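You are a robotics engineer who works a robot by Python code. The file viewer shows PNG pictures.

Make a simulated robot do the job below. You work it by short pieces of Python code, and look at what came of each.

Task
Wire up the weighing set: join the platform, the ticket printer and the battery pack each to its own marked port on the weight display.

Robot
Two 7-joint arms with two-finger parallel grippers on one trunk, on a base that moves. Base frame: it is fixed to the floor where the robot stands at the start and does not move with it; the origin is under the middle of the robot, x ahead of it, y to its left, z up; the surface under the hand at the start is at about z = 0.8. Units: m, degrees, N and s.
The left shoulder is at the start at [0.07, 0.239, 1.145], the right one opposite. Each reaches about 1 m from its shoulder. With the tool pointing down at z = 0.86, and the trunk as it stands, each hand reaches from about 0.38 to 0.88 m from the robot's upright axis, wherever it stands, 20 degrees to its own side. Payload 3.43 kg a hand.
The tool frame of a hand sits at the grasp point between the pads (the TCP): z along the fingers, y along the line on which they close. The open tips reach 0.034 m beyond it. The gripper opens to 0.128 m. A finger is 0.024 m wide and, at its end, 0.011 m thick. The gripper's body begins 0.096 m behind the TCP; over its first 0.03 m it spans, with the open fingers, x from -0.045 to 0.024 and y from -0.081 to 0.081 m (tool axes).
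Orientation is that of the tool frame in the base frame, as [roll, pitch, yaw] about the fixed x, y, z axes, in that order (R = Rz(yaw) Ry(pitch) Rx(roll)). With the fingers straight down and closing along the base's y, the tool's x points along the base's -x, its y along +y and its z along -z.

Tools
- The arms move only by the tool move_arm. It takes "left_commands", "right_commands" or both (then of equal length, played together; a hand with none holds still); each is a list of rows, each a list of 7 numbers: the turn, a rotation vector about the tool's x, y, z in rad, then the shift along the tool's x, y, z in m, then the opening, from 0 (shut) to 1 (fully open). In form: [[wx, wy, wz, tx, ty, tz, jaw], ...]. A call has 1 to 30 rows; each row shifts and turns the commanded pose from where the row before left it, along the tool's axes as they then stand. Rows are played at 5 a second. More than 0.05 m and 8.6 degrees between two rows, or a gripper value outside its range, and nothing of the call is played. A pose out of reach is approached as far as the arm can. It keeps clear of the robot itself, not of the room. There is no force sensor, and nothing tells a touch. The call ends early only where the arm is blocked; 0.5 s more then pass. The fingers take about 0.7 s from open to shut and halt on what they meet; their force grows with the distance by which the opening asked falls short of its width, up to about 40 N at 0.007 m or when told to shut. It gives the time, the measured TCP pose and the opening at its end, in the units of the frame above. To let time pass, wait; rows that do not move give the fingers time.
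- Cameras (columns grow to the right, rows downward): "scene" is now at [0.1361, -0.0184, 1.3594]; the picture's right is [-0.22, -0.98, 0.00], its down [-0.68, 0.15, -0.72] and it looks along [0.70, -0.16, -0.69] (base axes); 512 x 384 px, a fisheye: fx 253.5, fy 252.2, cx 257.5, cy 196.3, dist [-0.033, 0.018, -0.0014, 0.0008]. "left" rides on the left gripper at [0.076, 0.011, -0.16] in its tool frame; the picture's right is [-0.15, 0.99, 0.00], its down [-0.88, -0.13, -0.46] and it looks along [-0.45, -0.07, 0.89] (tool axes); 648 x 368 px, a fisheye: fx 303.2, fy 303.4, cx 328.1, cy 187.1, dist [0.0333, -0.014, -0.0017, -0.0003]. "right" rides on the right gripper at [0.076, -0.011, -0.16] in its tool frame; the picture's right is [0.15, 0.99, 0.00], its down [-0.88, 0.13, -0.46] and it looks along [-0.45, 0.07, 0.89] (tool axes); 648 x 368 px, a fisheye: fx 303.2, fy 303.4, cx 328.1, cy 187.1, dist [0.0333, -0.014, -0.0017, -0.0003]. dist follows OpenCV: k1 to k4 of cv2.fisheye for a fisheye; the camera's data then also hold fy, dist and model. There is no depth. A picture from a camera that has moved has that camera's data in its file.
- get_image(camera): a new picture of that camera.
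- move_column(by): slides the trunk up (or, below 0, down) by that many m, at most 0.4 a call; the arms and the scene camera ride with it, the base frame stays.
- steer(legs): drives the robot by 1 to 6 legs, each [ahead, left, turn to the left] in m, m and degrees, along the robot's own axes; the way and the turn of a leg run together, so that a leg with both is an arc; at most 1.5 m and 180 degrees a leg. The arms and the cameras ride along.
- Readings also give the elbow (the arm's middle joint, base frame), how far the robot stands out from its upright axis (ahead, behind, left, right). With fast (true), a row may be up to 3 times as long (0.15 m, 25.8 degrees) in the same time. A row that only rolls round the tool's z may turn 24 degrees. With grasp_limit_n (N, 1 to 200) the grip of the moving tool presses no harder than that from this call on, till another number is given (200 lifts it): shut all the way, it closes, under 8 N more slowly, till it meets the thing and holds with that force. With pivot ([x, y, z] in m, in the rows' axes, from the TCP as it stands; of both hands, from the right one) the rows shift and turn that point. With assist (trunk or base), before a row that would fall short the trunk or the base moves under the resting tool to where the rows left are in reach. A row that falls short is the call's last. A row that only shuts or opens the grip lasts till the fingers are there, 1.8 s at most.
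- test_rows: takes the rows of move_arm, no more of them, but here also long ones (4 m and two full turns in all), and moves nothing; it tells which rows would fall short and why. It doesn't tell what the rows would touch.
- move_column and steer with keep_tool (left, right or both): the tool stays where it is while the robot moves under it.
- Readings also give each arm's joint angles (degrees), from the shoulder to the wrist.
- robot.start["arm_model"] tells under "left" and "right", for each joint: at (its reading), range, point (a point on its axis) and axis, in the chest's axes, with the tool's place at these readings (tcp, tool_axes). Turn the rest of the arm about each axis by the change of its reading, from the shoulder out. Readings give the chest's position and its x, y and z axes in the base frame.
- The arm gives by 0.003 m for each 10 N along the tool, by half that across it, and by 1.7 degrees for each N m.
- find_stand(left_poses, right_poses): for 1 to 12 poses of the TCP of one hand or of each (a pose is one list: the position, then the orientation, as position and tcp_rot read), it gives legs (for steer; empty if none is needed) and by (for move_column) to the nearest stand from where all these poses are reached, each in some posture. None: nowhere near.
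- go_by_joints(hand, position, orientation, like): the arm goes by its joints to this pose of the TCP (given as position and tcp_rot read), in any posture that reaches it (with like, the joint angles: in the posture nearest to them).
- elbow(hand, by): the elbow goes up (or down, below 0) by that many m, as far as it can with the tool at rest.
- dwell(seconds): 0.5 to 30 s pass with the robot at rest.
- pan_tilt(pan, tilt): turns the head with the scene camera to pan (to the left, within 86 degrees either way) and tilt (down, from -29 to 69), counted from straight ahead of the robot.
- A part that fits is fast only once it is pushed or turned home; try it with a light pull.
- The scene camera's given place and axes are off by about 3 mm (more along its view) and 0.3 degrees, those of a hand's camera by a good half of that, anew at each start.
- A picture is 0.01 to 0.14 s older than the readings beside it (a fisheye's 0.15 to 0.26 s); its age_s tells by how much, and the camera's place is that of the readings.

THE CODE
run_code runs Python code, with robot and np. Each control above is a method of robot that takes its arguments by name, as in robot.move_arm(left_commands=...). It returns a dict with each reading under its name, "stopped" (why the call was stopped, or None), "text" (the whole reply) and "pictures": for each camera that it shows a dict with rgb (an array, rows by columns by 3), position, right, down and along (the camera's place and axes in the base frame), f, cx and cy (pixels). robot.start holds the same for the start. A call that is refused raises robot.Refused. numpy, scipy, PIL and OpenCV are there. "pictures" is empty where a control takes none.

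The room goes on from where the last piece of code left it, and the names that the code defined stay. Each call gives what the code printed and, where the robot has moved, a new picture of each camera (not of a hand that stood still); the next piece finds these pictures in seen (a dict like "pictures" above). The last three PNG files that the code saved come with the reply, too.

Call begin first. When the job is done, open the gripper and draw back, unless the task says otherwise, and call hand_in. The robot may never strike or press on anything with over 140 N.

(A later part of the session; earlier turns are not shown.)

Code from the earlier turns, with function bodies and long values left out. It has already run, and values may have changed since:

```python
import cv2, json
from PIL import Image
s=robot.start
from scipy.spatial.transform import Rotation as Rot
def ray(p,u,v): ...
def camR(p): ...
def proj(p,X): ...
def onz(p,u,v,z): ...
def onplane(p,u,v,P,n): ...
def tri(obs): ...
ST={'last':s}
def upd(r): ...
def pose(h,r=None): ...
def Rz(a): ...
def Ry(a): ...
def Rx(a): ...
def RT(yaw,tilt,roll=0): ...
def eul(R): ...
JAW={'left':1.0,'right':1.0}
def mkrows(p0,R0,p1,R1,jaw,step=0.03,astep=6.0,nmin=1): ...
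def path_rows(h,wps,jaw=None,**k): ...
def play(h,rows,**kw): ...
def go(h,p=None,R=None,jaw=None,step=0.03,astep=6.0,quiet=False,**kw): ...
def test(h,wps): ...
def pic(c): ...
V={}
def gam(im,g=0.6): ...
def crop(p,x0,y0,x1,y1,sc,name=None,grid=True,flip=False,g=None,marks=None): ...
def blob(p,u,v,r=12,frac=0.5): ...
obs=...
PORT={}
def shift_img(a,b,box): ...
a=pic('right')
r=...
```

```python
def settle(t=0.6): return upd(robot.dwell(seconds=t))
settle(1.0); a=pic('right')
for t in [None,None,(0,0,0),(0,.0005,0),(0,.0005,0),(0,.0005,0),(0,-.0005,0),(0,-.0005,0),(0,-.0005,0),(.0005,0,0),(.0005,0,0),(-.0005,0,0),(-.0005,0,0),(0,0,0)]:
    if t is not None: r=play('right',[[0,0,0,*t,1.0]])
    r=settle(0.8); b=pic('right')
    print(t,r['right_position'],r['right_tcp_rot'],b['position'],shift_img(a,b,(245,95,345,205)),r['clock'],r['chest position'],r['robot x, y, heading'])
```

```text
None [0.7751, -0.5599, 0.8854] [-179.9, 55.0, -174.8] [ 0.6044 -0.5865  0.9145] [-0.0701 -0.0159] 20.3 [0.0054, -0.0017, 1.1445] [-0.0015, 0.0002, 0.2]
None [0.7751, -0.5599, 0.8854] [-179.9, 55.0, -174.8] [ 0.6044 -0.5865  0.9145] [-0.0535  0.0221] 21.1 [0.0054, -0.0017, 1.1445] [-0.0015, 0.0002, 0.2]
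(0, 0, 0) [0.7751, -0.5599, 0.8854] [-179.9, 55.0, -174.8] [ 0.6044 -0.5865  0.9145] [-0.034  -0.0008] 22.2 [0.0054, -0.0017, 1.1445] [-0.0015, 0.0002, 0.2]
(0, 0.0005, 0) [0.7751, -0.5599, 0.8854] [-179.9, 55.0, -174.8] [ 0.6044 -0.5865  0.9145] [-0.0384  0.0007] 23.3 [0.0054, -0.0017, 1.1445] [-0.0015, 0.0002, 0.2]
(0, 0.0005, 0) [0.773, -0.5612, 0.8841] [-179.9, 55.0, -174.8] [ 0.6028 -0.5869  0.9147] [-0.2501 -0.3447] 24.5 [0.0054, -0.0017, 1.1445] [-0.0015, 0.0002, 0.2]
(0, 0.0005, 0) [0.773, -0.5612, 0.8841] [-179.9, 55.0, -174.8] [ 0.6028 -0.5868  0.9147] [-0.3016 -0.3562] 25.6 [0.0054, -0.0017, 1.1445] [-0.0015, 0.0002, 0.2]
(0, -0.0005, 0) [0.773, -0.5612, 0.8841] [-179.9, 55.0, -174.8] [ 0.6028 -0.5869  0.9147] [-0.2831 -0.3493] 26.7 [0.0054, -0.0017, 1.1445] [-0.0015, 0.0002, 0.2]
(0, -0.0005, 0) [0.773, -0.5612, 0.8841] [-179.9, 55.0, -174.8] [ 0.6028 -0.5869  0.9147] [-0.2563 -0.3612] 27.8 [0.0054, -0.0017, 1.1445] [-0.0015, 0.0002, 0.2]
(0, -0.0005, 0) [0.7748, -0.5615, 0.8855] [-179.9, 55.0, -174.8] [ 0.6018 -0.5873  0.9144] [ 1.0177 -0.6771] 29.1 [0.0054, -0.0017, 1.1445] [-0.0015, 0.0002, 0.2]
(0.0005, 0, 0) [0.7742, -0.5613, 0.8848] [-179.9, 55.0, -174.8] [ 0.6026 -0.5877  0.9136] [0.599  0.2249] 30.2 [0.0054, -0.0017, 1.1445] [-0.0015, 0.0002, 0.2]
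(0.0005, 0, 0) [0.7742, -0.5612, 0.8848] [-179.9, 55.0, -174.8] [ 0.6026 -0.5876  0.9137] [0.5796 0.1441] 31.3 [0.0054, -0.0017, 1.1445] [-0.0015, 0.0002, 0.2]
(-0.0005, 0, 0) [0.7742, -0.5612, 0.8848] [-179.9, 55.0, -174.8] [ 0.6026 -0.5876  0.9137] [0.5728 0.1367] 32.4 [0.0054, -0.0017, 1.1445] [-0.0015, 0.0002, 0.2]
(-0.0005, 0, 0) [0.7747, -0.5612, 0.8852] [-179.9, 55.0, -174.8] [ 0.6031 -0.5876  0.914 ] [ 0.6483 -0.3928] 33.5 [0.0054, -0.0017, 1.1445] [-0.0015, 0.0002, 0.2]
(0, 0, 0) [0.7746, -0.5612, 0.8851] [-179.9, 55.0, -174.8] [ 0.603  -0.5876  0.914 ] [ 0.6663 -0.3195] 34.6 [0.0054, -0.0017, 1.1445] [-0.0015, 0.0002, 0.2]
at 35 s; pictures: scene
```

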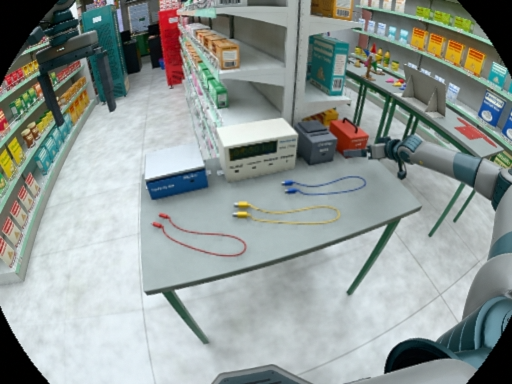

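```python
go('right',(0.62,-0.45,1.03),RT(5,35))
AM=s['arm_model']
def fk(h,q,r=None):
    r=r or ST['last']; m=AM[h]
    R=np.eye(3);t=np.zeros(3);pts=[]
    for i in range(7):
        pts.append(R@np.array(m['point'][i])+t)
        Ri=Rot.from_rotvec(np.array(m['axis'][i])/np.linalg.norm(m['axis'][i])*np.radians(q[i]-m['at'][i])).as_matrix()
        pi=np.array(m['point'][i]); ti=pi-Ri@pi
        t=R@ti+t; R=R@Ri
    C=np.array(r['chest axes']).T; c=np.array(r['chest position'])
    return C@(R@np.array(m['tcp'])+t)+c, C@R@np.array(m['tool_axes']).T, [C@a+c for a in pts]
from scipy.optimize import least_squares
def ik(h,p,R,q0,w=0.0003):
    lo,hi=np.array(AM[h]['range']).T; q0=np.clip(np.array(q0,float),lo+1,hi-1)
    def f(q):
        a,A,_=fk(h,q); return np.r_[(a-p)*10,Rot.from_matrix(A@R.T).as_rotvec()*3,(q-q0)*w]
    o=least_squares(f,q0,bounds=(lo,hi)); return np.round(o.x,0),round(float(np.linalg.norm(o.fun[:6])),3)
print(fk('right',ST['last']['right_joint angles'])[:2],pose('right'))
for q0 in ([85,42,-87,107,-125,73,-115],[85,42,-87,107,55,-73,65]):
    for p,R in [((0.74,-0.27,0.835),RT(95,22)),((0.65,-0.1,0.835),RT(90,22)),((0.66,0.15,0.835),RT(60,22)),((0.75,0.055,0.875),RT(5,22)),((0.8,-0.42,0.875),RT(5,22)),((0.82,-0.58,0.875),RT(5,22))]:
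        print(p,ik('right',np.array(p),R,q0))
```

```text
right at [ 0.6218 -0.4501  1.0295] err mm [ 1.8 -0.1 -0.5] rot err [ 0.24  0.02 -0.13] open 0.1279 J [106.7, 75.7, -97.2, 114.9, -103.0, 67.5, -142.4]
(array([ 0.6169, -0.448 ,  1.0316]), array([[-0.8142, -0.0842,  0.5745],
       [-0.0659,  0.9964,  0.0526],
       [-0.5768,  0.005 , -0.8169]])) (array([ 0.6218, -0.4501,  1.0295]), array([[-0.8164, -0.0849,  0.5712],
       [-0.0671,  0.9964,  0.0522],
       [-0.5736,  0.0043, -0.8191]]))
(0.74, -0.27, 0.835) (array([ 109.,   35., -147.,  102., -122.,   15., -172.]), 1.691)
(0.65, -0.1, 0.835) (array([ 114.,   20., -147.,  109., -101.,   15., -172.]), 0.849)
(0.66, 0.15, 0.835) (array([  79.,    4.,  -88.,   79., -107.,   68., -165.]), 0.0)
(0.75, 0.055, 0.875) (array([  83.,    5.,  -87.,   72., -117.,   80., -117.]), 0.0)
(0.8, -0.42, 0.875) (array([  81.,   46.,  -81.,   69., -104.,   69., -161.]), 0.0)
(0.82, -0.58, 0.875) (array([  90.,   50., -102.,   57.,  -90.,   56., -172.]), 0.447)
(0.74, -0.27, 0.835) (array([ 73.,  35., -69.,  61.,  93., -86., -72.]), 0.001)
(0.65, -0.1, 0.835) (array([ 74.,  33., -79.,  90.,  89., -74., -36.]), 0.0)
(0.66, 0.15, 0.835) (array([ 79.,   4., -88.,  78.,  73., -68.,  15.]), 0.0)
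(0.75, 0.055, 0.875) (array([ 83.,   5., -87.,  72.,  63., -80.,  63.]), 0.0)
(0.8, -0.42, 0.875) (array([ 81.,  46., -81.,  69.,  76., -69.,  19.]), 0.0)
(0.82, -0.58, 0.875) (array([ 80.,  42., -71.,  35.,  81., -69., -15.]), 0.001)
at 37 s; pictures: scene, right
```

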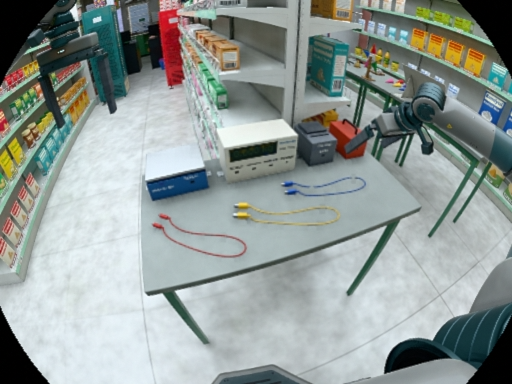

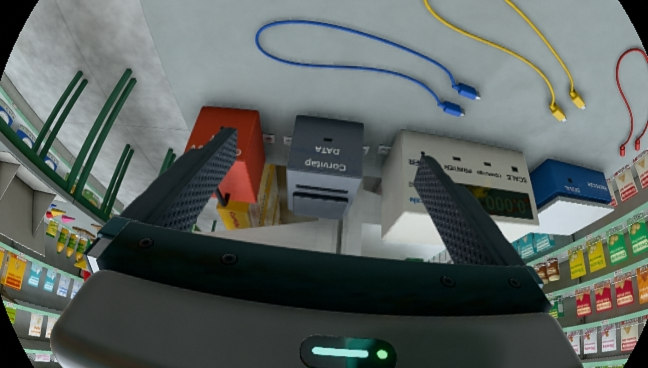

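```python
go('right',(0.56,-0.40,1.10),RT(5,35))
q,e=ik('right',np.array((0.58,-0.38,1.10)),RT(30,30),[100,70,-95,115,75,-70,30]);print(q,e)
r=upd(robot.go_by_joints(hand='right',position=[0.58,-0.38,1.10],orientation=eul(RT(30,30)),like=list(map(float,q))));print(r['text'])
```

```text
right at [ 0.5588 -0.3974  1.1018] err mm [-1.2  2.6  1.8] rot err [-0.15 -0.11 -0.41] open 0.1279 J [113.8, 75.4, -90.8, 125.8, -97.7, 80.2, -133.2]
[108.  72. -87. 113.  97. -78.  13.] 0.0
clock: 44.2
left_position: [0.6366, 0.2498, 1.2196]
left_tcp_rot: [179.9, 0.0, -180.0]
left_opening: 0.1279
left_joint angles: [114.6, 34.2, -82.1, 77.0, 106.3, -115.1, 47.9]
left_elbow: [0.4066, 0.4514, 1.3049]
right_position: [0.5796, -0.3792, 1.1003]
right_tcp_rot: [179.9, 30.1, -149.9]
right_opening: 0.1279
right_joint angles: [105.2, 72.4, -82.1, 114.2, 96.6, -78.9, 13.7]
right_elbow: [0.2247, -0.636, 1.1937]
trunk travel left (down, up): [-0.625, 0.315]
robot x, y, heading: [-0.0015, 0.0002, 0.2]
stands out: [0.695, 0.299, 0.531, 0.715]
chest position: [0.0048, -0.0008, 1.1463]
chest axes: [[1.0, 0.0, -0.0037], [0.0, 1.0, 0.0009], [0.0037, -0.0009, 1.0]]
head pan, tilt: [-12.7, 43.6]
at 44 s; pictures: scene, right
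```

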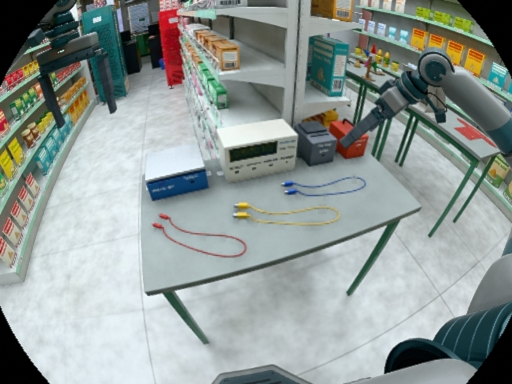

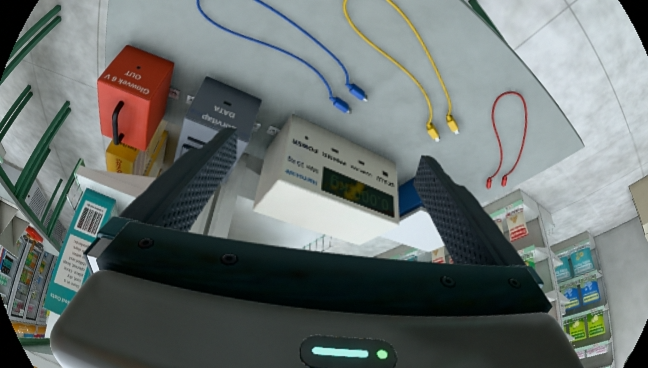

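```python
CMD={'right':(np.array([0.58,-0.38,1.10]),RT(30,30)),'left':pose('left')}
def play(h,rows,**kw):
    for i in range(0,len(rows),30):
        r=upd(robot.move_arm(**{h+'_commands':rows[i:i+30]},**kw))
        p,R=CMD[h]
        for w in rows[i:i+30]:
            p=p+R@np.array(w[3:6]); R=R@Rot.from_rotvec(w[:3]).as_matrix()
        CMD[h]=(p,R)
        if r['stopped']:
            print('STOPPED',r['stopped']); CMD[h]=pose(h); break
    return r
def path_rows(h,wps,jaw=None,**k):
    p,R=CMD[h]; rows=[]
    for q,Q in wps:
        Q=R if Q is None else Q
        q=p if q is None else np.array(q,float)
        rows+=mkrows(p,R,q,Q,JAW[h] if jaw is None else jaw,**k); p,R=q,Q
    return rows
def go(h,p=None,R=None,jaw=None,step=0.03,astep=6.0,quiet=False,wait=0.6,**kw):
    if jaw is not None: JAW[h]=jaw
    p0,R0=CMD[h]; p=p0 if p is None else np.array(p,float); R=R0 if R is None else R
    r=play(h,path_rows(h,[(p,R)],step=step,astep=astep),**kw)
    st=r['stopped']
    if wait: r=settle(wait)
    q,Q=pose(h)
    if not quiet: print(h,'at',q,'err mm',np.round((q-p)*1000,1),'rot err',np.round(np.degrees(Rot.from_matrix(Q@R.T).as_rotvec()),2),'open',r[h+'_opening'],'J',r[h+'_joint angles'])
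    return st
def pic(c):
    p=dict(robot.get_image(camera=c)['pictures'][c])
    if c in('left','right'): p['tcp']=pose(c); p['cmd']=CMD[c]
    return p
go('right',(0.66,-0.27,0.95),RT(15,22))
go('right',(0.725,-0.25,0.86),RT(5,22))
V['b1']=pic('right')
crop(V['b1'],240,40,440,200,7,'a.png',flip=True,g=0.6)
go('right',(0.705,-0.255,0.87),RT(75,22))
V['b2']=pic('right')
crop(V['b2'],220,40,420,200,7,'b.png',flip=True,g=0.6)
```

```text
right at [ 0.6586 -0.267   0.9495] err mm [-1.4  3.  -0.5] rot err [0.18 0.05 0.07] open 0.1279 J [93.6, 51.9, -91.0, 109.4, 77.5, -74.7, 44.2]
right at [ 0.7256 -0.2494  0.8608] err mm [0.6 0.6 0.8] rot err [0.26 0.22 0.01] open 0.1279 J [86.3, 42.7, -93.9, 95.6, 69.3, -69.5, 52.3]
right at [ 0.7067 -0.2555  0.8683] err mm [ 1.7 -0.5 -1.7] rot err [0.17 0.24 0.01] open 0.1279 J [84.8, 45.2, -89.4, 83.1, 100.7, -69.0, -40.0]
at 53 s; pictures: scene, right, a.png, b.png
```

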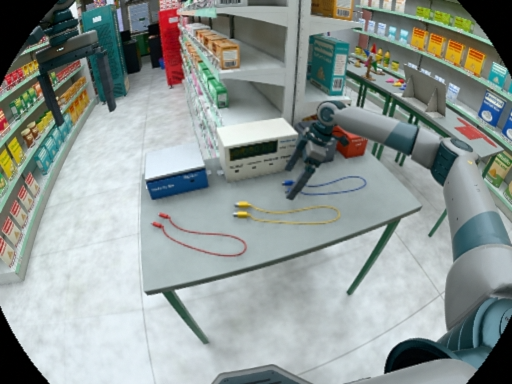

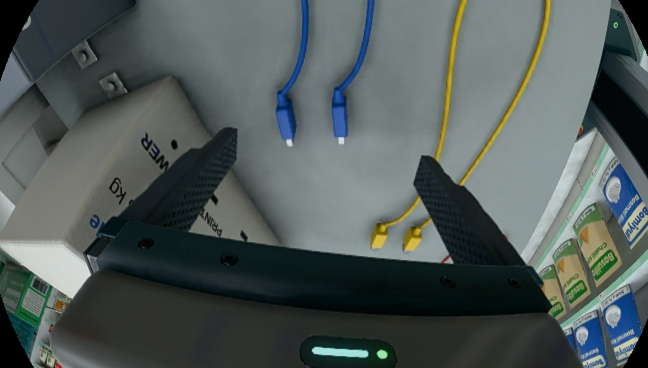

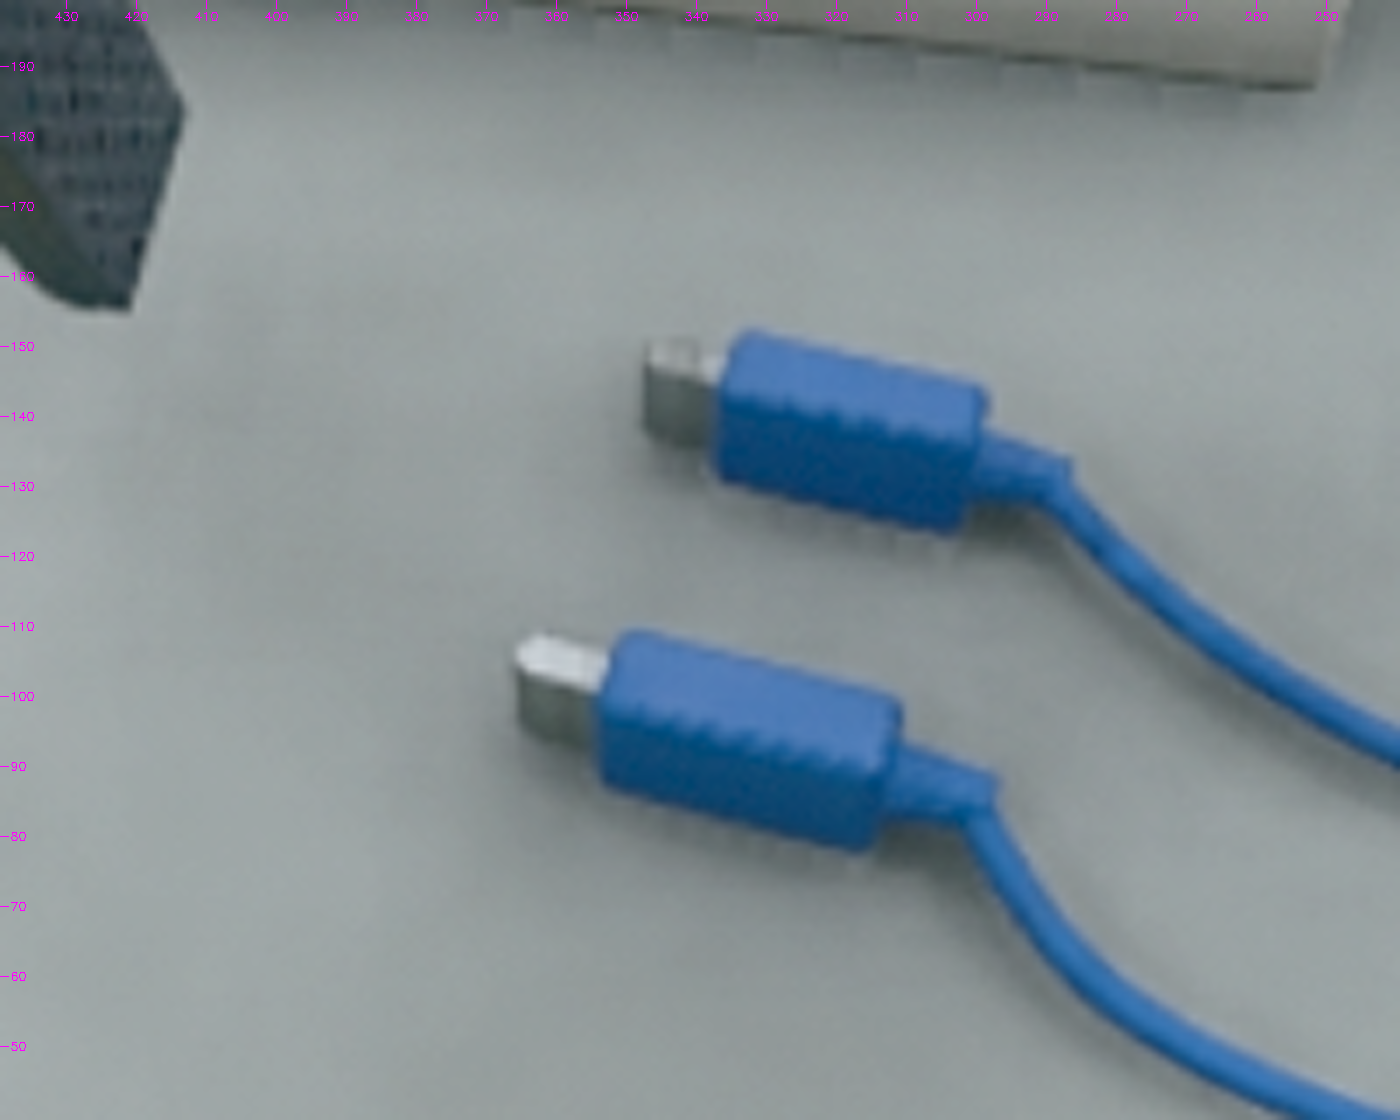

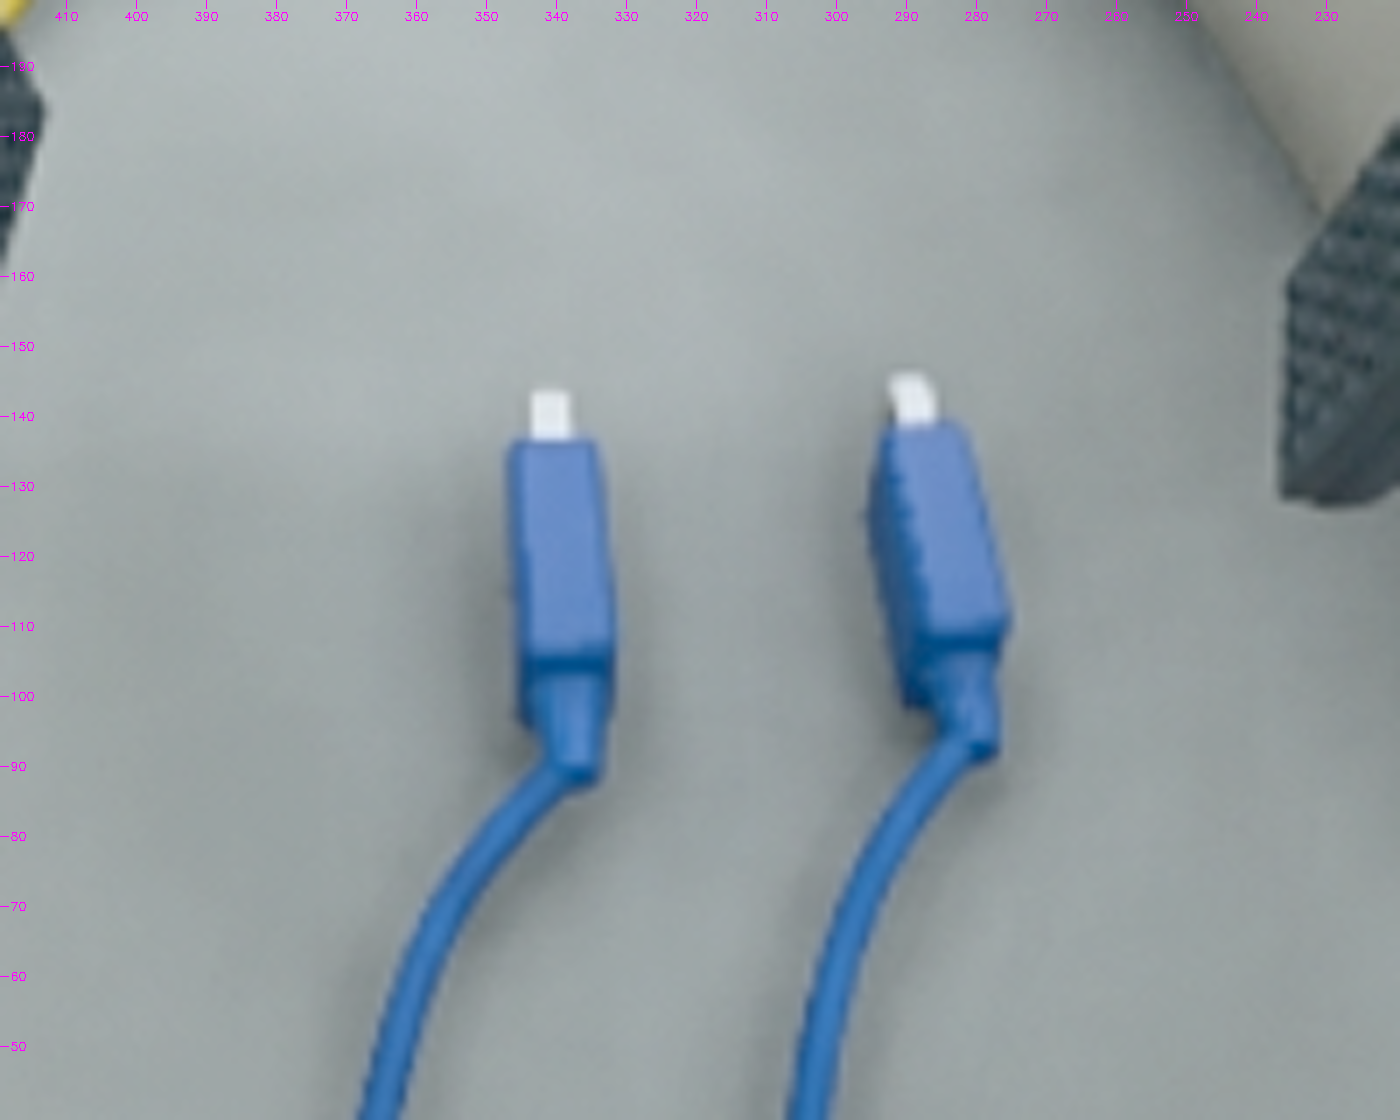

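```python
def uc(X,Y,x1,y1,sc): return x1-(X+.5)/sc-.5,y1-(Y+.5)/sc-.5
A=lambda X,Y:(V['b1'],*uc(X,Y,440,200,7)); B=lambda X,Y:(V['b2'],*uc(X,Y,420,200,7))
pts={}
for n,a,b in [('Ffar',(625,630),(596,440)),('Fnear',(600,700),(510,440)),('Rfar',(903,700),(614,655)),('Rnear',(885,765),(522,655)),('Tfar',(535,633),(570,390)),('Tnear',(515,665),(531,390)),('boot',(998,795),(575,775))]:
    pts[n]=tri([A(*a),B(*b)]); print(n,pts[n])
print('disp corner',tri([A(1315,88),(V['b2'],173,75)]))
go('right',(0.65,-0.15,0.89),RT(75,22),quiet=True)
go('right',(0.65,-0.075,0.865),RT(70,22))
V['y1']=pic('right')
go('right',(0.665,-0.08,0.865),RT(-10,22))
V['y2']=pic('right')
crop(V['y1'],220,40,420,200,7,'a.png',flip=True,g=0.6)
crop(V['y2'],220,40,420,200,7,'b.png',flip=True,g=0.6)
```

```text
Ffar (array([ 0.7064, -0.2412,  0.8138]), [0.0005, 0.0005])
Fnear (array([ 0.6973, -0.2414,  0.8151]), [0.0007, 0.0007])
Rfar (array([ 0.7052, -0.2682,  0.8136]), [0.0008, 0.0008])
Rnear (array([ 0.6965, -0.2682,  0.8154]), [0.0012, 0.0012])
Tfar (array([ 0.7046, -0.2329,  0.8125]), [0.0006, 0.0006])
Tnear (array([ 0.7005, -0.2322,  0.8124]), [0.0007, 0.0007])
boot (array([ 0.7004, -0.2786,  0.8086]), [0.0007, 0.0007])
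disp corner (array([ 0.8217, -0.3047,  0.7997]), [0.0003, 0.0003])
right at [ 0.6493 -0.0744  0.8668] err mm [-0.7  0.6  1.8] rot err [0.1  0.26 0.01] open 0.1279 J [84.0, 33.4, -90.7, 98.1, 86.6, -64.7, -5.6]
right at [ 0.6637 -0.0795  0.8651] err mm [-1.3  0.5  0.1] rot err [ 0.22  0.16 -0.13] open 0.1279 J [84.8, 24.5, -92.4, 102.4, 62.3, -85.9, 89.7]
at 61 s; pictures: scene, right, a.png, b.png
```

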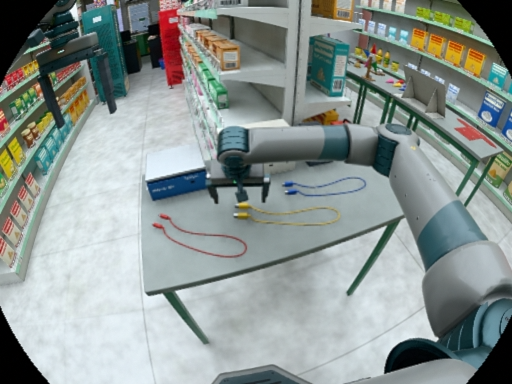

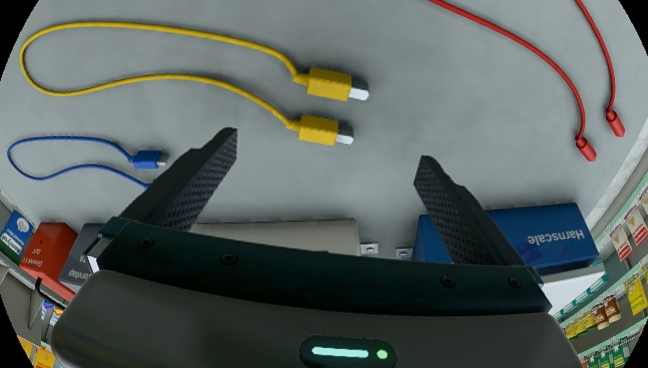

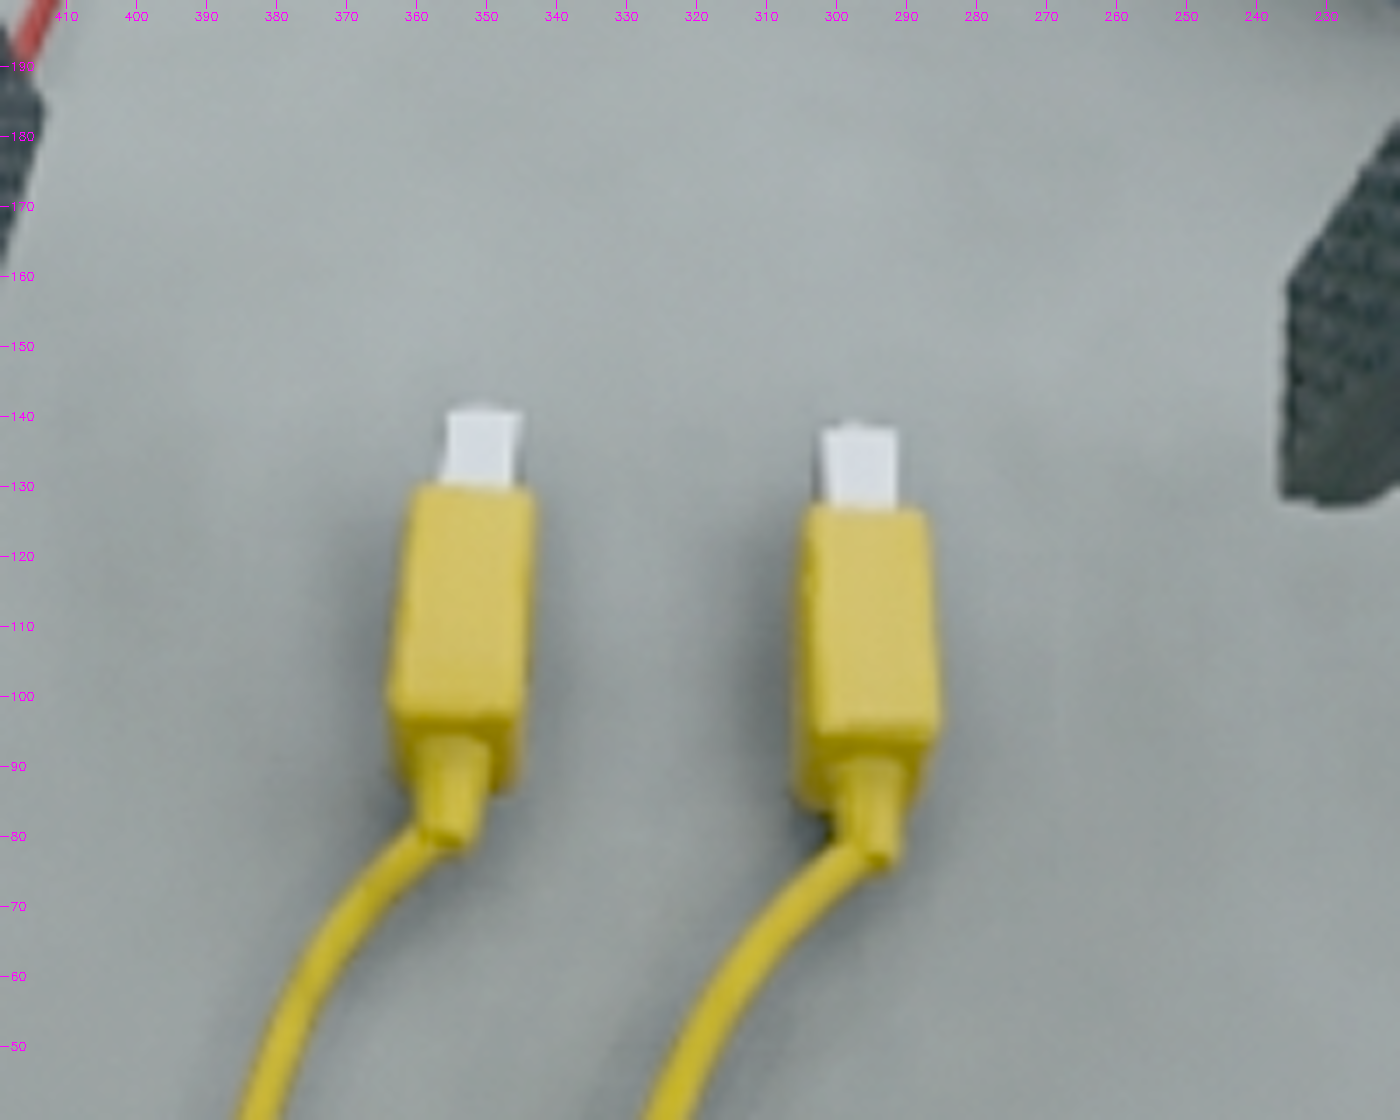

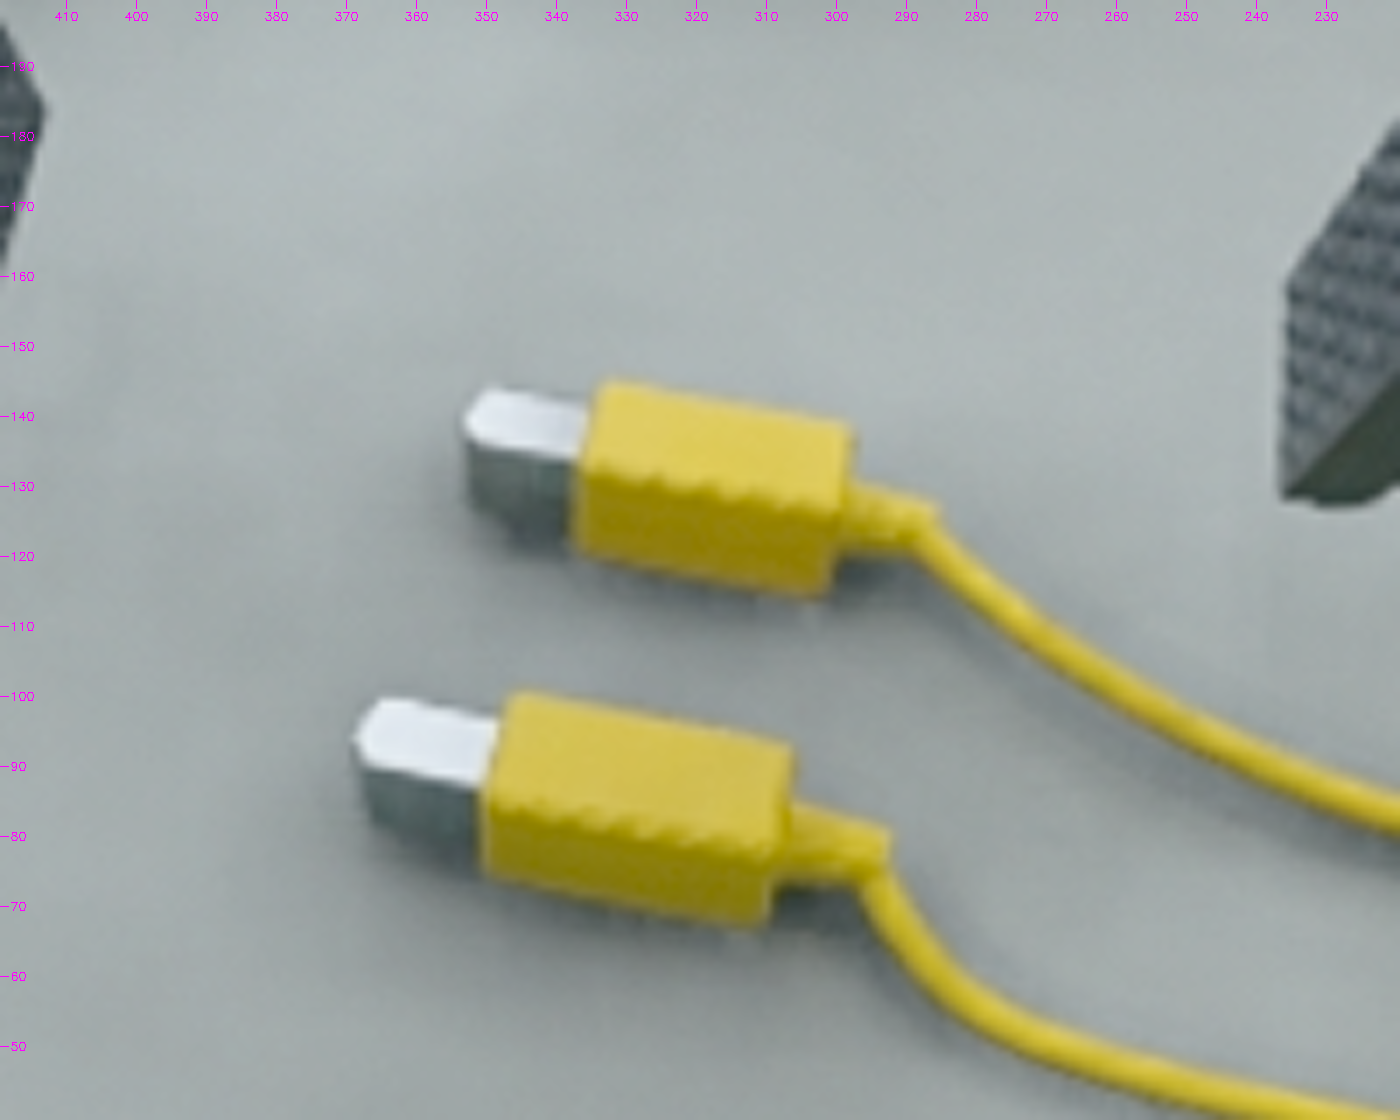

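```python
A=lambda X,Y:(V['y2'],*uc(X,Y,420,200,7)); B=lambda X,Y:(V['y1'],*uc(X,Y,420,200,7))
for n,a,b in [('Ffar',(604,382),(926,509)),('Fnear',(582,465),(806,507)),('Rfar',(854,427),(941,725)),('Rnear',(843,510),(812,727)),('Tfar',(488,388),(897,428)),('Tnear',(466,438),(822,430)),('boot',(938,520),(873,858)),('Rnearbot',(825,598),(800,803))]:
    pts[n]=tri([A(*a),B(*b)]); print(n,pts[n])
for n,a in [('tipbot',(470,510)),('tiptop',(466,438)),('tiptop2',(582,455)),('tipbot2',(575,535))]:
    print(n,onplane(*A(*a),pts['Tnear'][0],np.array([0.98,0.2,0])))
YAW=6.0
NF=Rz(YAW)@np.array([1.,0,0]); LF=Rz(YAW)@np.array([0,1.,0]); UP=np.array([0,0,1.])
def ortho(p,C,e1,e2,w,h,res):
    xs=np.arange(-w/2,w/2,res)+res/2; ys=np.arange(-h/2,h/2,res)+res/2
    X=C+xs[None,:,None]*e1+ys[:,None,None]*e2
    uv=proj(p,X).astype(np.float32)
    return cv2.remap(p['rgb'],uv[...,0],uv[...,1],cv2.INTER_CUBIC)
def gridmm(o,res,st=0.005):
    o=o.copy();H,W=o.shape[:2];n=st/res
    for k in range(-40,41):
        x=int(round(W/2+k*n));y=int(round(H/2+k*n))
        cv2.line(o,(x,0),(x,14 if k else 30),(255,0,255),1);cv2.line(o,(0,y),(14 if k else 30,y),(255,0,255),1)
    return o
ims=[]
for k,n in [('SCALE','r3'),('PRINTER','r4'),('POWER','r4'),('DATA','r5'),('OUT','r6'),('SIGNAL','r2')]:
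    b=blob(V[n],*proj(V[n],PORT[k])); C=onplane(V[n],*b,PORT[k],NF)
    ims.append(gridmm(gam(ortho(V[n],C,-LF,-UP,0.024,0.024,0.00005)),0.00005,0.002))
Image.fromarray(np.vstack([np.hstack(ims[:3]),np.hstack(ims[3:])])).save('a.png')
```

```text
Ffar (array([ 0.682 , -0.079 ,  0.8133]), [0.0008, 0.0008])
Fnear (array([ 0.6699, -0.0765,  0.8139]), [0.0004, 0.0004])
Rfar (array([ 0.6752, -0.1049,  0.8141]), [0.0009, 0.0009])
Rnear (array([ 0.6634, -0.1026,  0.8147]), [0.0004, 0.0004])
Tfar (array([ 0.6828, -0.0666,  0.8114]), [0.0009, 0.0009])
Tnear (array([ 0.6754, -0.0646,  0.8112]), [0.0003, 0.0003])
boot (array([ 0.6671, -0.1139,  0.8078]), [0.0004, 0.0004])
Rnearbot (array([ 0.6637, -0.1024,  0.7993]), [0.0008, 0.0008])
tipbot [ 0.6755 -0.0651  0.7982]
tiptop [ 0.6754 -0.0648  0.8107]
tiptop2 [ 0.678  -0.0771  0.8049]
tipbot2 [ 0.6779 -0.0768  0.7904]
at 61 s; pictures: a.png
```

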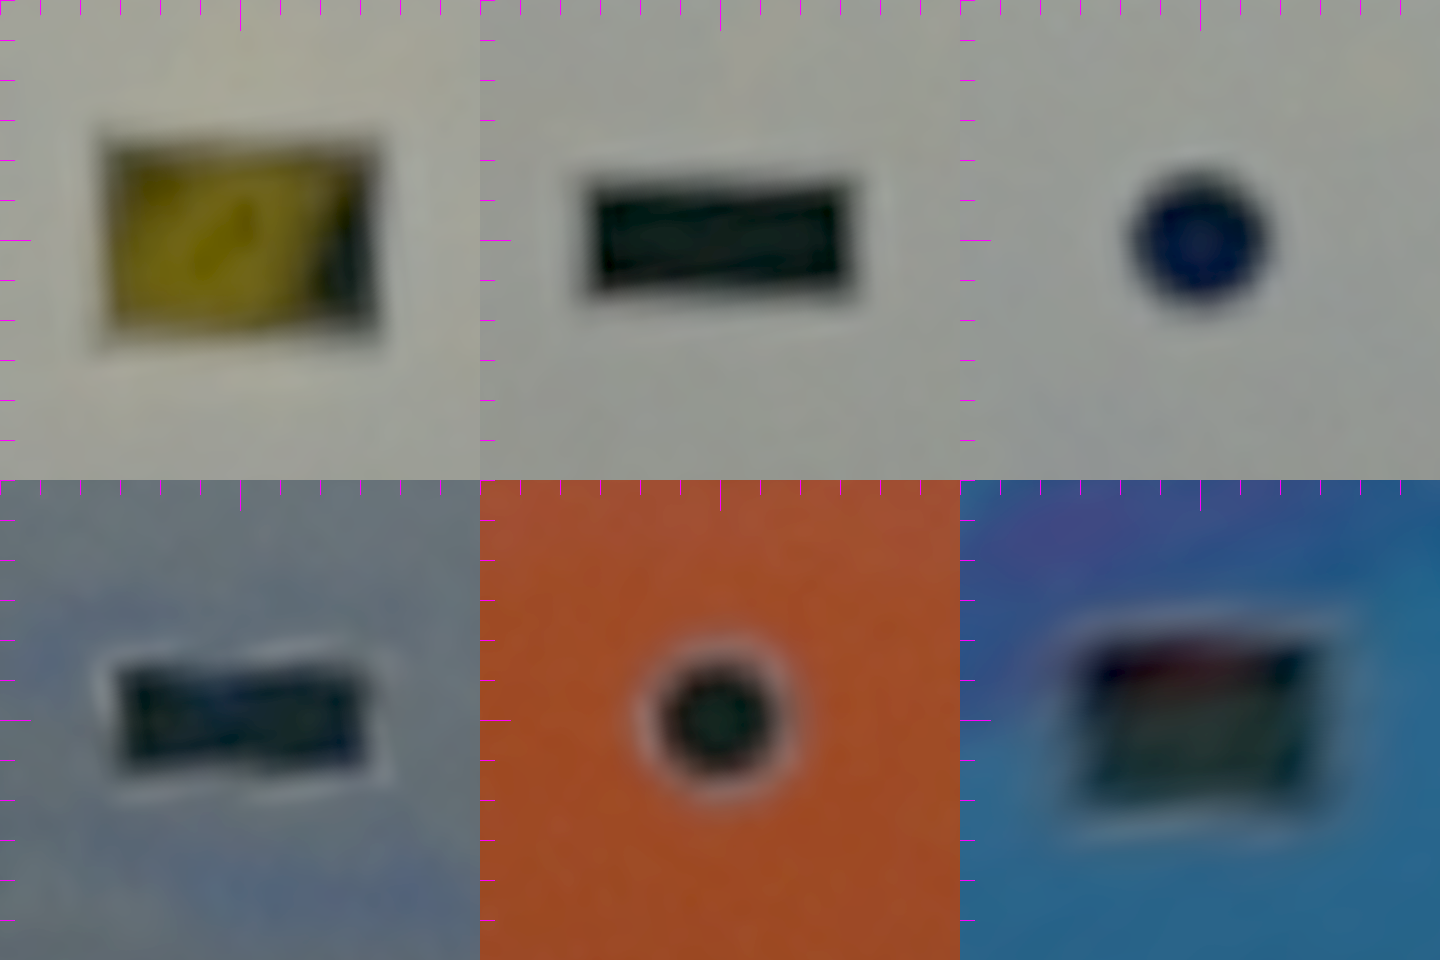

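```python
from scipy.optimize import minimize
TZ=0.7985
PL={'y':dict(L=.027,W=.016,H=.013,l=.0125,w=.0117,h=.008),'b':dict(L=.027,W=.016,H=.0095,l=.009,w=.012,h=.0045),'r':dict(L=.027,W=.011,H=.011,l=.0095,w=.0055,h=.0055,round=True)}
def boxpts(x0,x1,w,h): return np.array([[x,y,z] for x in(x0,x1) for y in(-w/2,w/2) for z in(-h/2,h/2)])
def cylpts(x0,x1,r0,r1,n=16):
    a=np.linspace(0,2*np.pi,n,endpoint=False)
    return np.r_[np.c_[np.full(n,x0),r0*np.cos(a),r0*np.sin(a)],np.c_[np.full(n,x1),r1*np.cos(a),r1*np.sin(a)]]
def parts(m):
    if m.get('round'): return [cylpts(-m['L'],0,m['W']/2,m['W']/2),cylpts(0,m['l'],m['w']/2,m['w']/2),cylpts(-m['L']-.011,-m['L'],.0028,.0037)]
    return [boxpts(-m['L'],0,m['W'],m['H']),boxpts(0,m['l'],m['w'],m['h']),cylpts(-m['L']-.011,-m['L'],.0028,.0037)]
BE=[(0,1),(0,2),(1,3),(2,3),(4,5),(4,6),(5,7),(6,7),(0,4),(1,5),(2,6),(3,7)]
def wire(p,m,c,R,which=(0,1)):
    out=[]
    for i,P in enumerate(parts(m)):
        if i not in which: continue
        uv=proj(p,c+P@R.T)
        if len(P)==8: out+=[uv[list(e)] for e in BE]
        else:
            hl=cv2.convexHull(uv.astype(np.float32))[:,0]; out.append(np.r_[hl,hl[:1]])
    return out
def colmap(im,k):
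    f=im.astype(float)+4; R,G,B=f[...,0],f[...,1],f[...,2]
    if k=='y': v=((R+G)/2-B)/((R+G)/2); return np.clip((v-0.08)/0.45,0,1)
    if k=='b': v=(B-R)/B; return np.clip((v-0.12)/0.40,0,1)
    if k=='r': v=(R-(G+B)/2)/R; return np.clip((v-0.05)/0.45,0,1)
def rmask(p,m,c,R,x0,y0,w,h,ss=4):
    M=np.zeros((h*ss,w*ss),np.uint8); P=parts(m)
    order=sorted(range(3),key=lambda i:-np.linalg.norm(c+R@np.array([[0,0,0],[.002,0,0],[-.002,0,0]][i])+R@np.array([0,0,0])-p['position']))
    ahead=np.dot(p['position']-c,R[:,0])>0
    for i in ([2,0,1] if ahead else [0,2]):
        uv=(proj(p,c+P[i]@R.T)-[x0,y0]+.5)*ss-.5
        hl=cv2.convexHull(uv.astype(np.float32))[:,0]
        cv2.fillConvexPoly(M,np.round(hl*16).astype(np.int32),0 if i==1 else 255,cv2.LINE_AA,4)
    return cv2.GaussianBlur(cv2.resize(M.astype(np.float32)/255,(w,h),interpolation=cv2.INTER_AREA),(0,0),0.8)
def fit_table(views,k,c0,yaw0,roll,fitdim=False,freez=False,show='a.png'):
    m=dict(PL[k])
    def unpack(x):
        mm=dict(m)
        if fitdim: mm['L']+=x[4]*1e-3;mm['W']+=x[5]*1e-3;mm['H']+=x[6]*1e-3
        hh=(mm['W'] if abs(roll)>45 else mm['H'])/2
        return mm,np.array([c0[0]+x[0]*1e-3,c0[1]+x[1]*1e-3,TZ+hh+(x[3]*1e-3 if freez else 0)]),Rz(yaw0+x[2]*3)@Rx(roll)
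    x=np.zeros(7)
    for it in range(2):
        mm,c,R=unpack(x); D=[]
        for p in views:
            uv=proj(p,c+np.r_[parts(mm)[0],parts(mm)[2]]@R.T); x0,y0=np.maximum(np.floor(uv.min(0)-14).astype(int),0); x1,y1=np.ceil(uv.max(0)+14).astype(int)
            cm=colmap(p['rgb'][y0:y1,x0:x1],k).astype(np.float32); h,w=cm.shape
            wt=cv2.dilate((rmask(p,mm,c,R,x0,y0,w,h)>.3).astype(np.uint8),np.ones((15,15) if it==0 else (7,7)))
            D.append((p,cm,x0,y0,w,h,wt))
        def f(x):
            mm,c,R=unpack(x); return sum((wt*(rmask(p,mm,c,R,x0,y0,w,h)-cm)**2).sum() for p,cm,x0,y0,w,h,wt in D)+1e-3*(x**2).sum()
        idx=[0,1,2]+([3] if freez else [])+([4,5,6] if fitdim else [])
        def g(z):
            y=x.copy();y[idx]=z;return f(y)
        o=minimize(g,x[idx],method='Nelder-Mead',options=dict(initial_simplex=np.r_[[x[idx]],x[idx]+np.eye(len(idx))*(2 if it==0 else .7)],xatol=.03,fatol=.02,maxfev=700)); x[idx]=o.x
    mm,c,R=unpack(x); yaw=yaw0+x[2]*3
    print(k,'front centre',c,'yaw',round(yaw,1),'cost',round(o.fun,1),{a:round(mm[a],4) for a in 'LWH'} if fitdim else '')
    if show: Image.fromarray(np.hstack([around(p,c-R[:,0]*.012,45,7,marks=wire(p,mm,c,R)) for p in views])).save(show)
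    return c,yaw
def around(p,X,r,sc,flip=True,g=0.65,marks=None,name=None):
    u,v=proj(p,X); H,W=p['rgb'].shape[:2]
    u=int(np.clip(round(u),r,W-r)); v=int(np.clip(round(v),r,H-r))
    return crop(p,u-r,v-r,u+r,v+r,sc,name,flip=flip,g=g,marks=marks)
Y1=fit_table([V['y1'],V['y2']],'y',(0.676,-0.0778),76,90,fitdim=True,freez=True)
Y2=fit_table([V['y1'],V['y2']],'y',(0.637,-0.068),76,90,fitdim=True,freez=True,show='b.png')
B2=fit_table([V['b1'],V['b2']],'b',(0.702,-0.2413),88,90,fitdim=True,freez=True,show='c.png')
```

```text
y front centre [ 0.6768 -0.0773  0.8051] yaw 74.2 cost 109.5 {'L': np.float64(0.0282), 'W': np.float64(0.0153), 'H': np.float64(0.0128)}
y front centre [ 0.6374 -0.0678  0.8056] yaw 75.2 cost 112.3 {'L': np.float64(0.0278), 'W': np.float64(0.0154), 'H': np.float64(0.0129)}
b front centre [ 0.7018 -0.2405  0.808 ] yaw 86.7 cost 110.1 {'L': np.float64(0.0286), 'W': np.float64(0.0143), 'H': np.float64(0.0103)}
at 61 s; pictures: a.png, b.png, c.png
```

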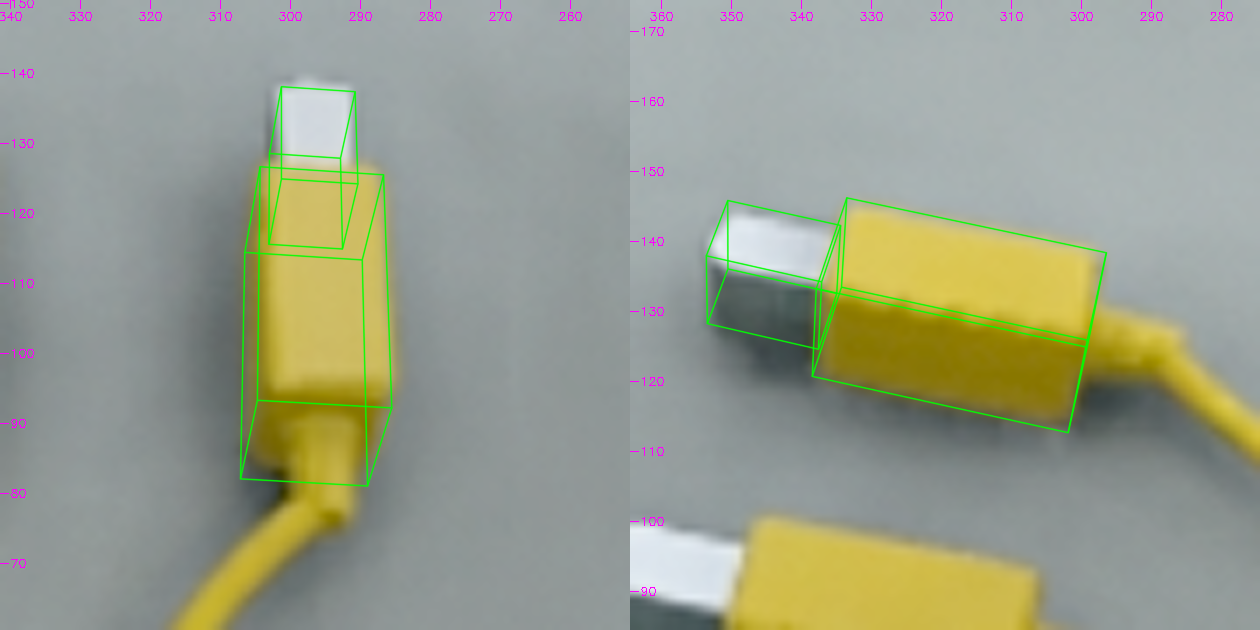

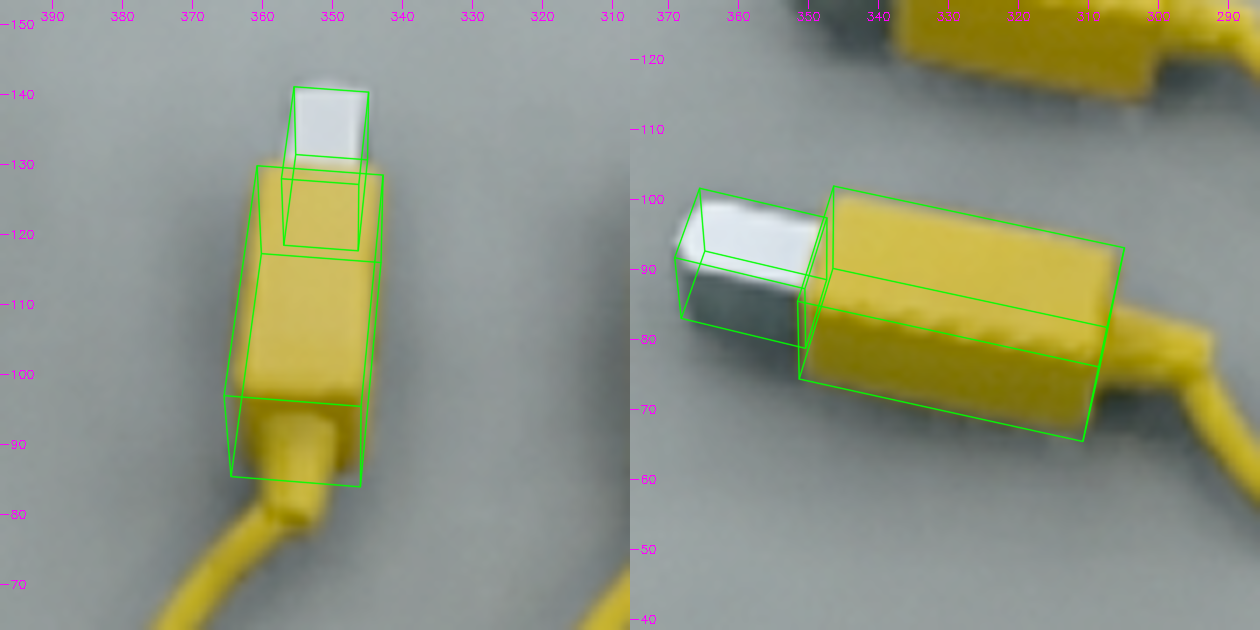

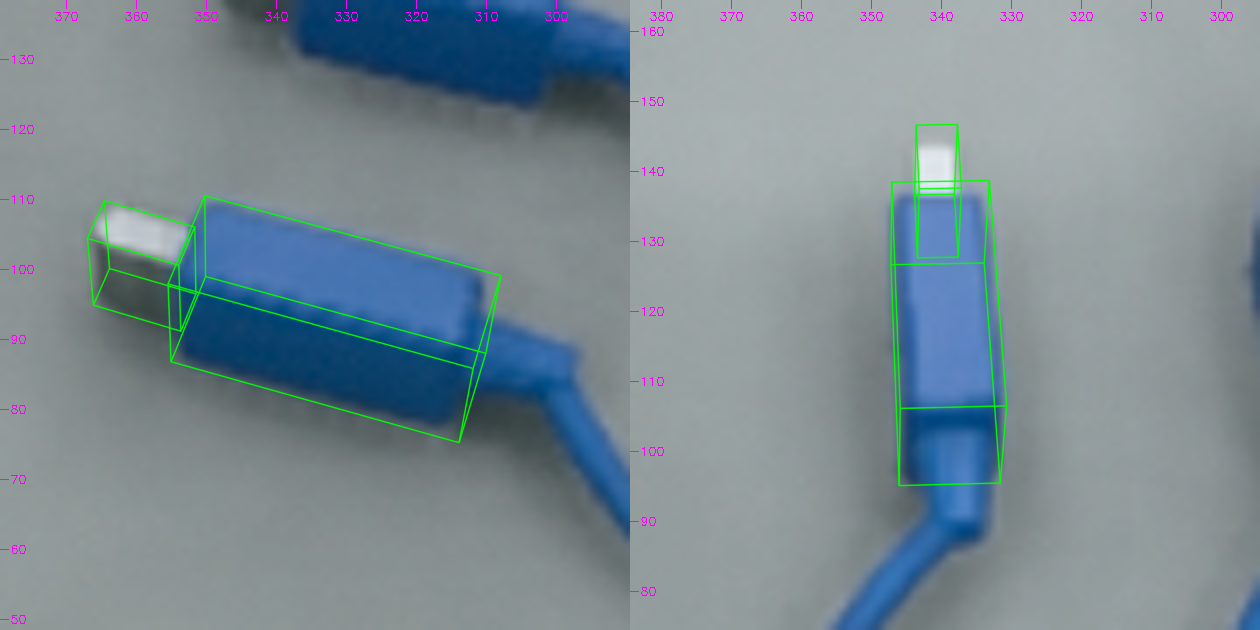

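```python
PL['y'].update(L=.028,W=.0154,H=.0128); PL['b'].update(L=.0282,W=.0155,H=.0102)
def dirv(y): return np.array([np.cos(np.radians(y)),np.sin(np.radians(y)),0])
def jw(w): return w/0.128
c=Y2[0]-0.014*dirv(75); print(c)
def tcp_for(pt,R,off): return np.array(pt)-R@np.array(off)
Rg=RT(75,0)
test('right',[((c[0],c[1],0.87),Rg),((c[0],c[1],0.842),Rg),(tcp_for((c[0],c[1],0.82),RT(75,0,-56),(0,0,.036)),RT(75,0,-56))])
test('right',[((0.68,-0.09,0.87),Rg),((0.68,-0.09,0.87),RT(10,0)),(tcp_for((0.69,-0.05,0.82),RT(10,0,56),(0,0,.036)),RT(10,0,56))])
go('right',(c[0],c[1],0.88),RT(30,10),jaw=jw(0.03),quiet=True,wait=0)
go('right',(c[0],c[1],0.86),Rg)
p=V['g1']=pic('right')
def fingers(p,op=None,h='right'):
    t,R=p['tcp']; op=ST['last'][h+'_opening'] if op is None else op; out=[]
    for sg in(-1,1):
        P=np.array([[.012,sg*op/2,0.0],[.012,sg*op/2,.034],[-.012,sg*op/2,.034],[-.012,sg*op/2,0]]); out.append(proj(p,t+P@R.T))
    return out
Y2b=fit_table([p],'y',Y2[0],75,90,show=None)
around(p,c,70,7,marks=wire(p,PL['y'],Y2b[0],Rz(Y2b[1])@Rx(90))+fingers(p),name='a.png');
```

```text
[ 0.6337 -0.0813  0.8056]
every row is in reach
every row is in reach
right at [ 0.6332 -0.0813  0.86  ] err mm [-0.5  0.   0. ] rot err [0.12 0.07 0.2 ] open 0.0298 J [88.0, 23.7, -94.1, 92.0, 87.9, -85.0, -6.6]
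y front centre [ 0.6364 -0.0672  0.8062] yaw 74.9 cost 63.3
at 65 s; pictures: scene, right, a.png
```

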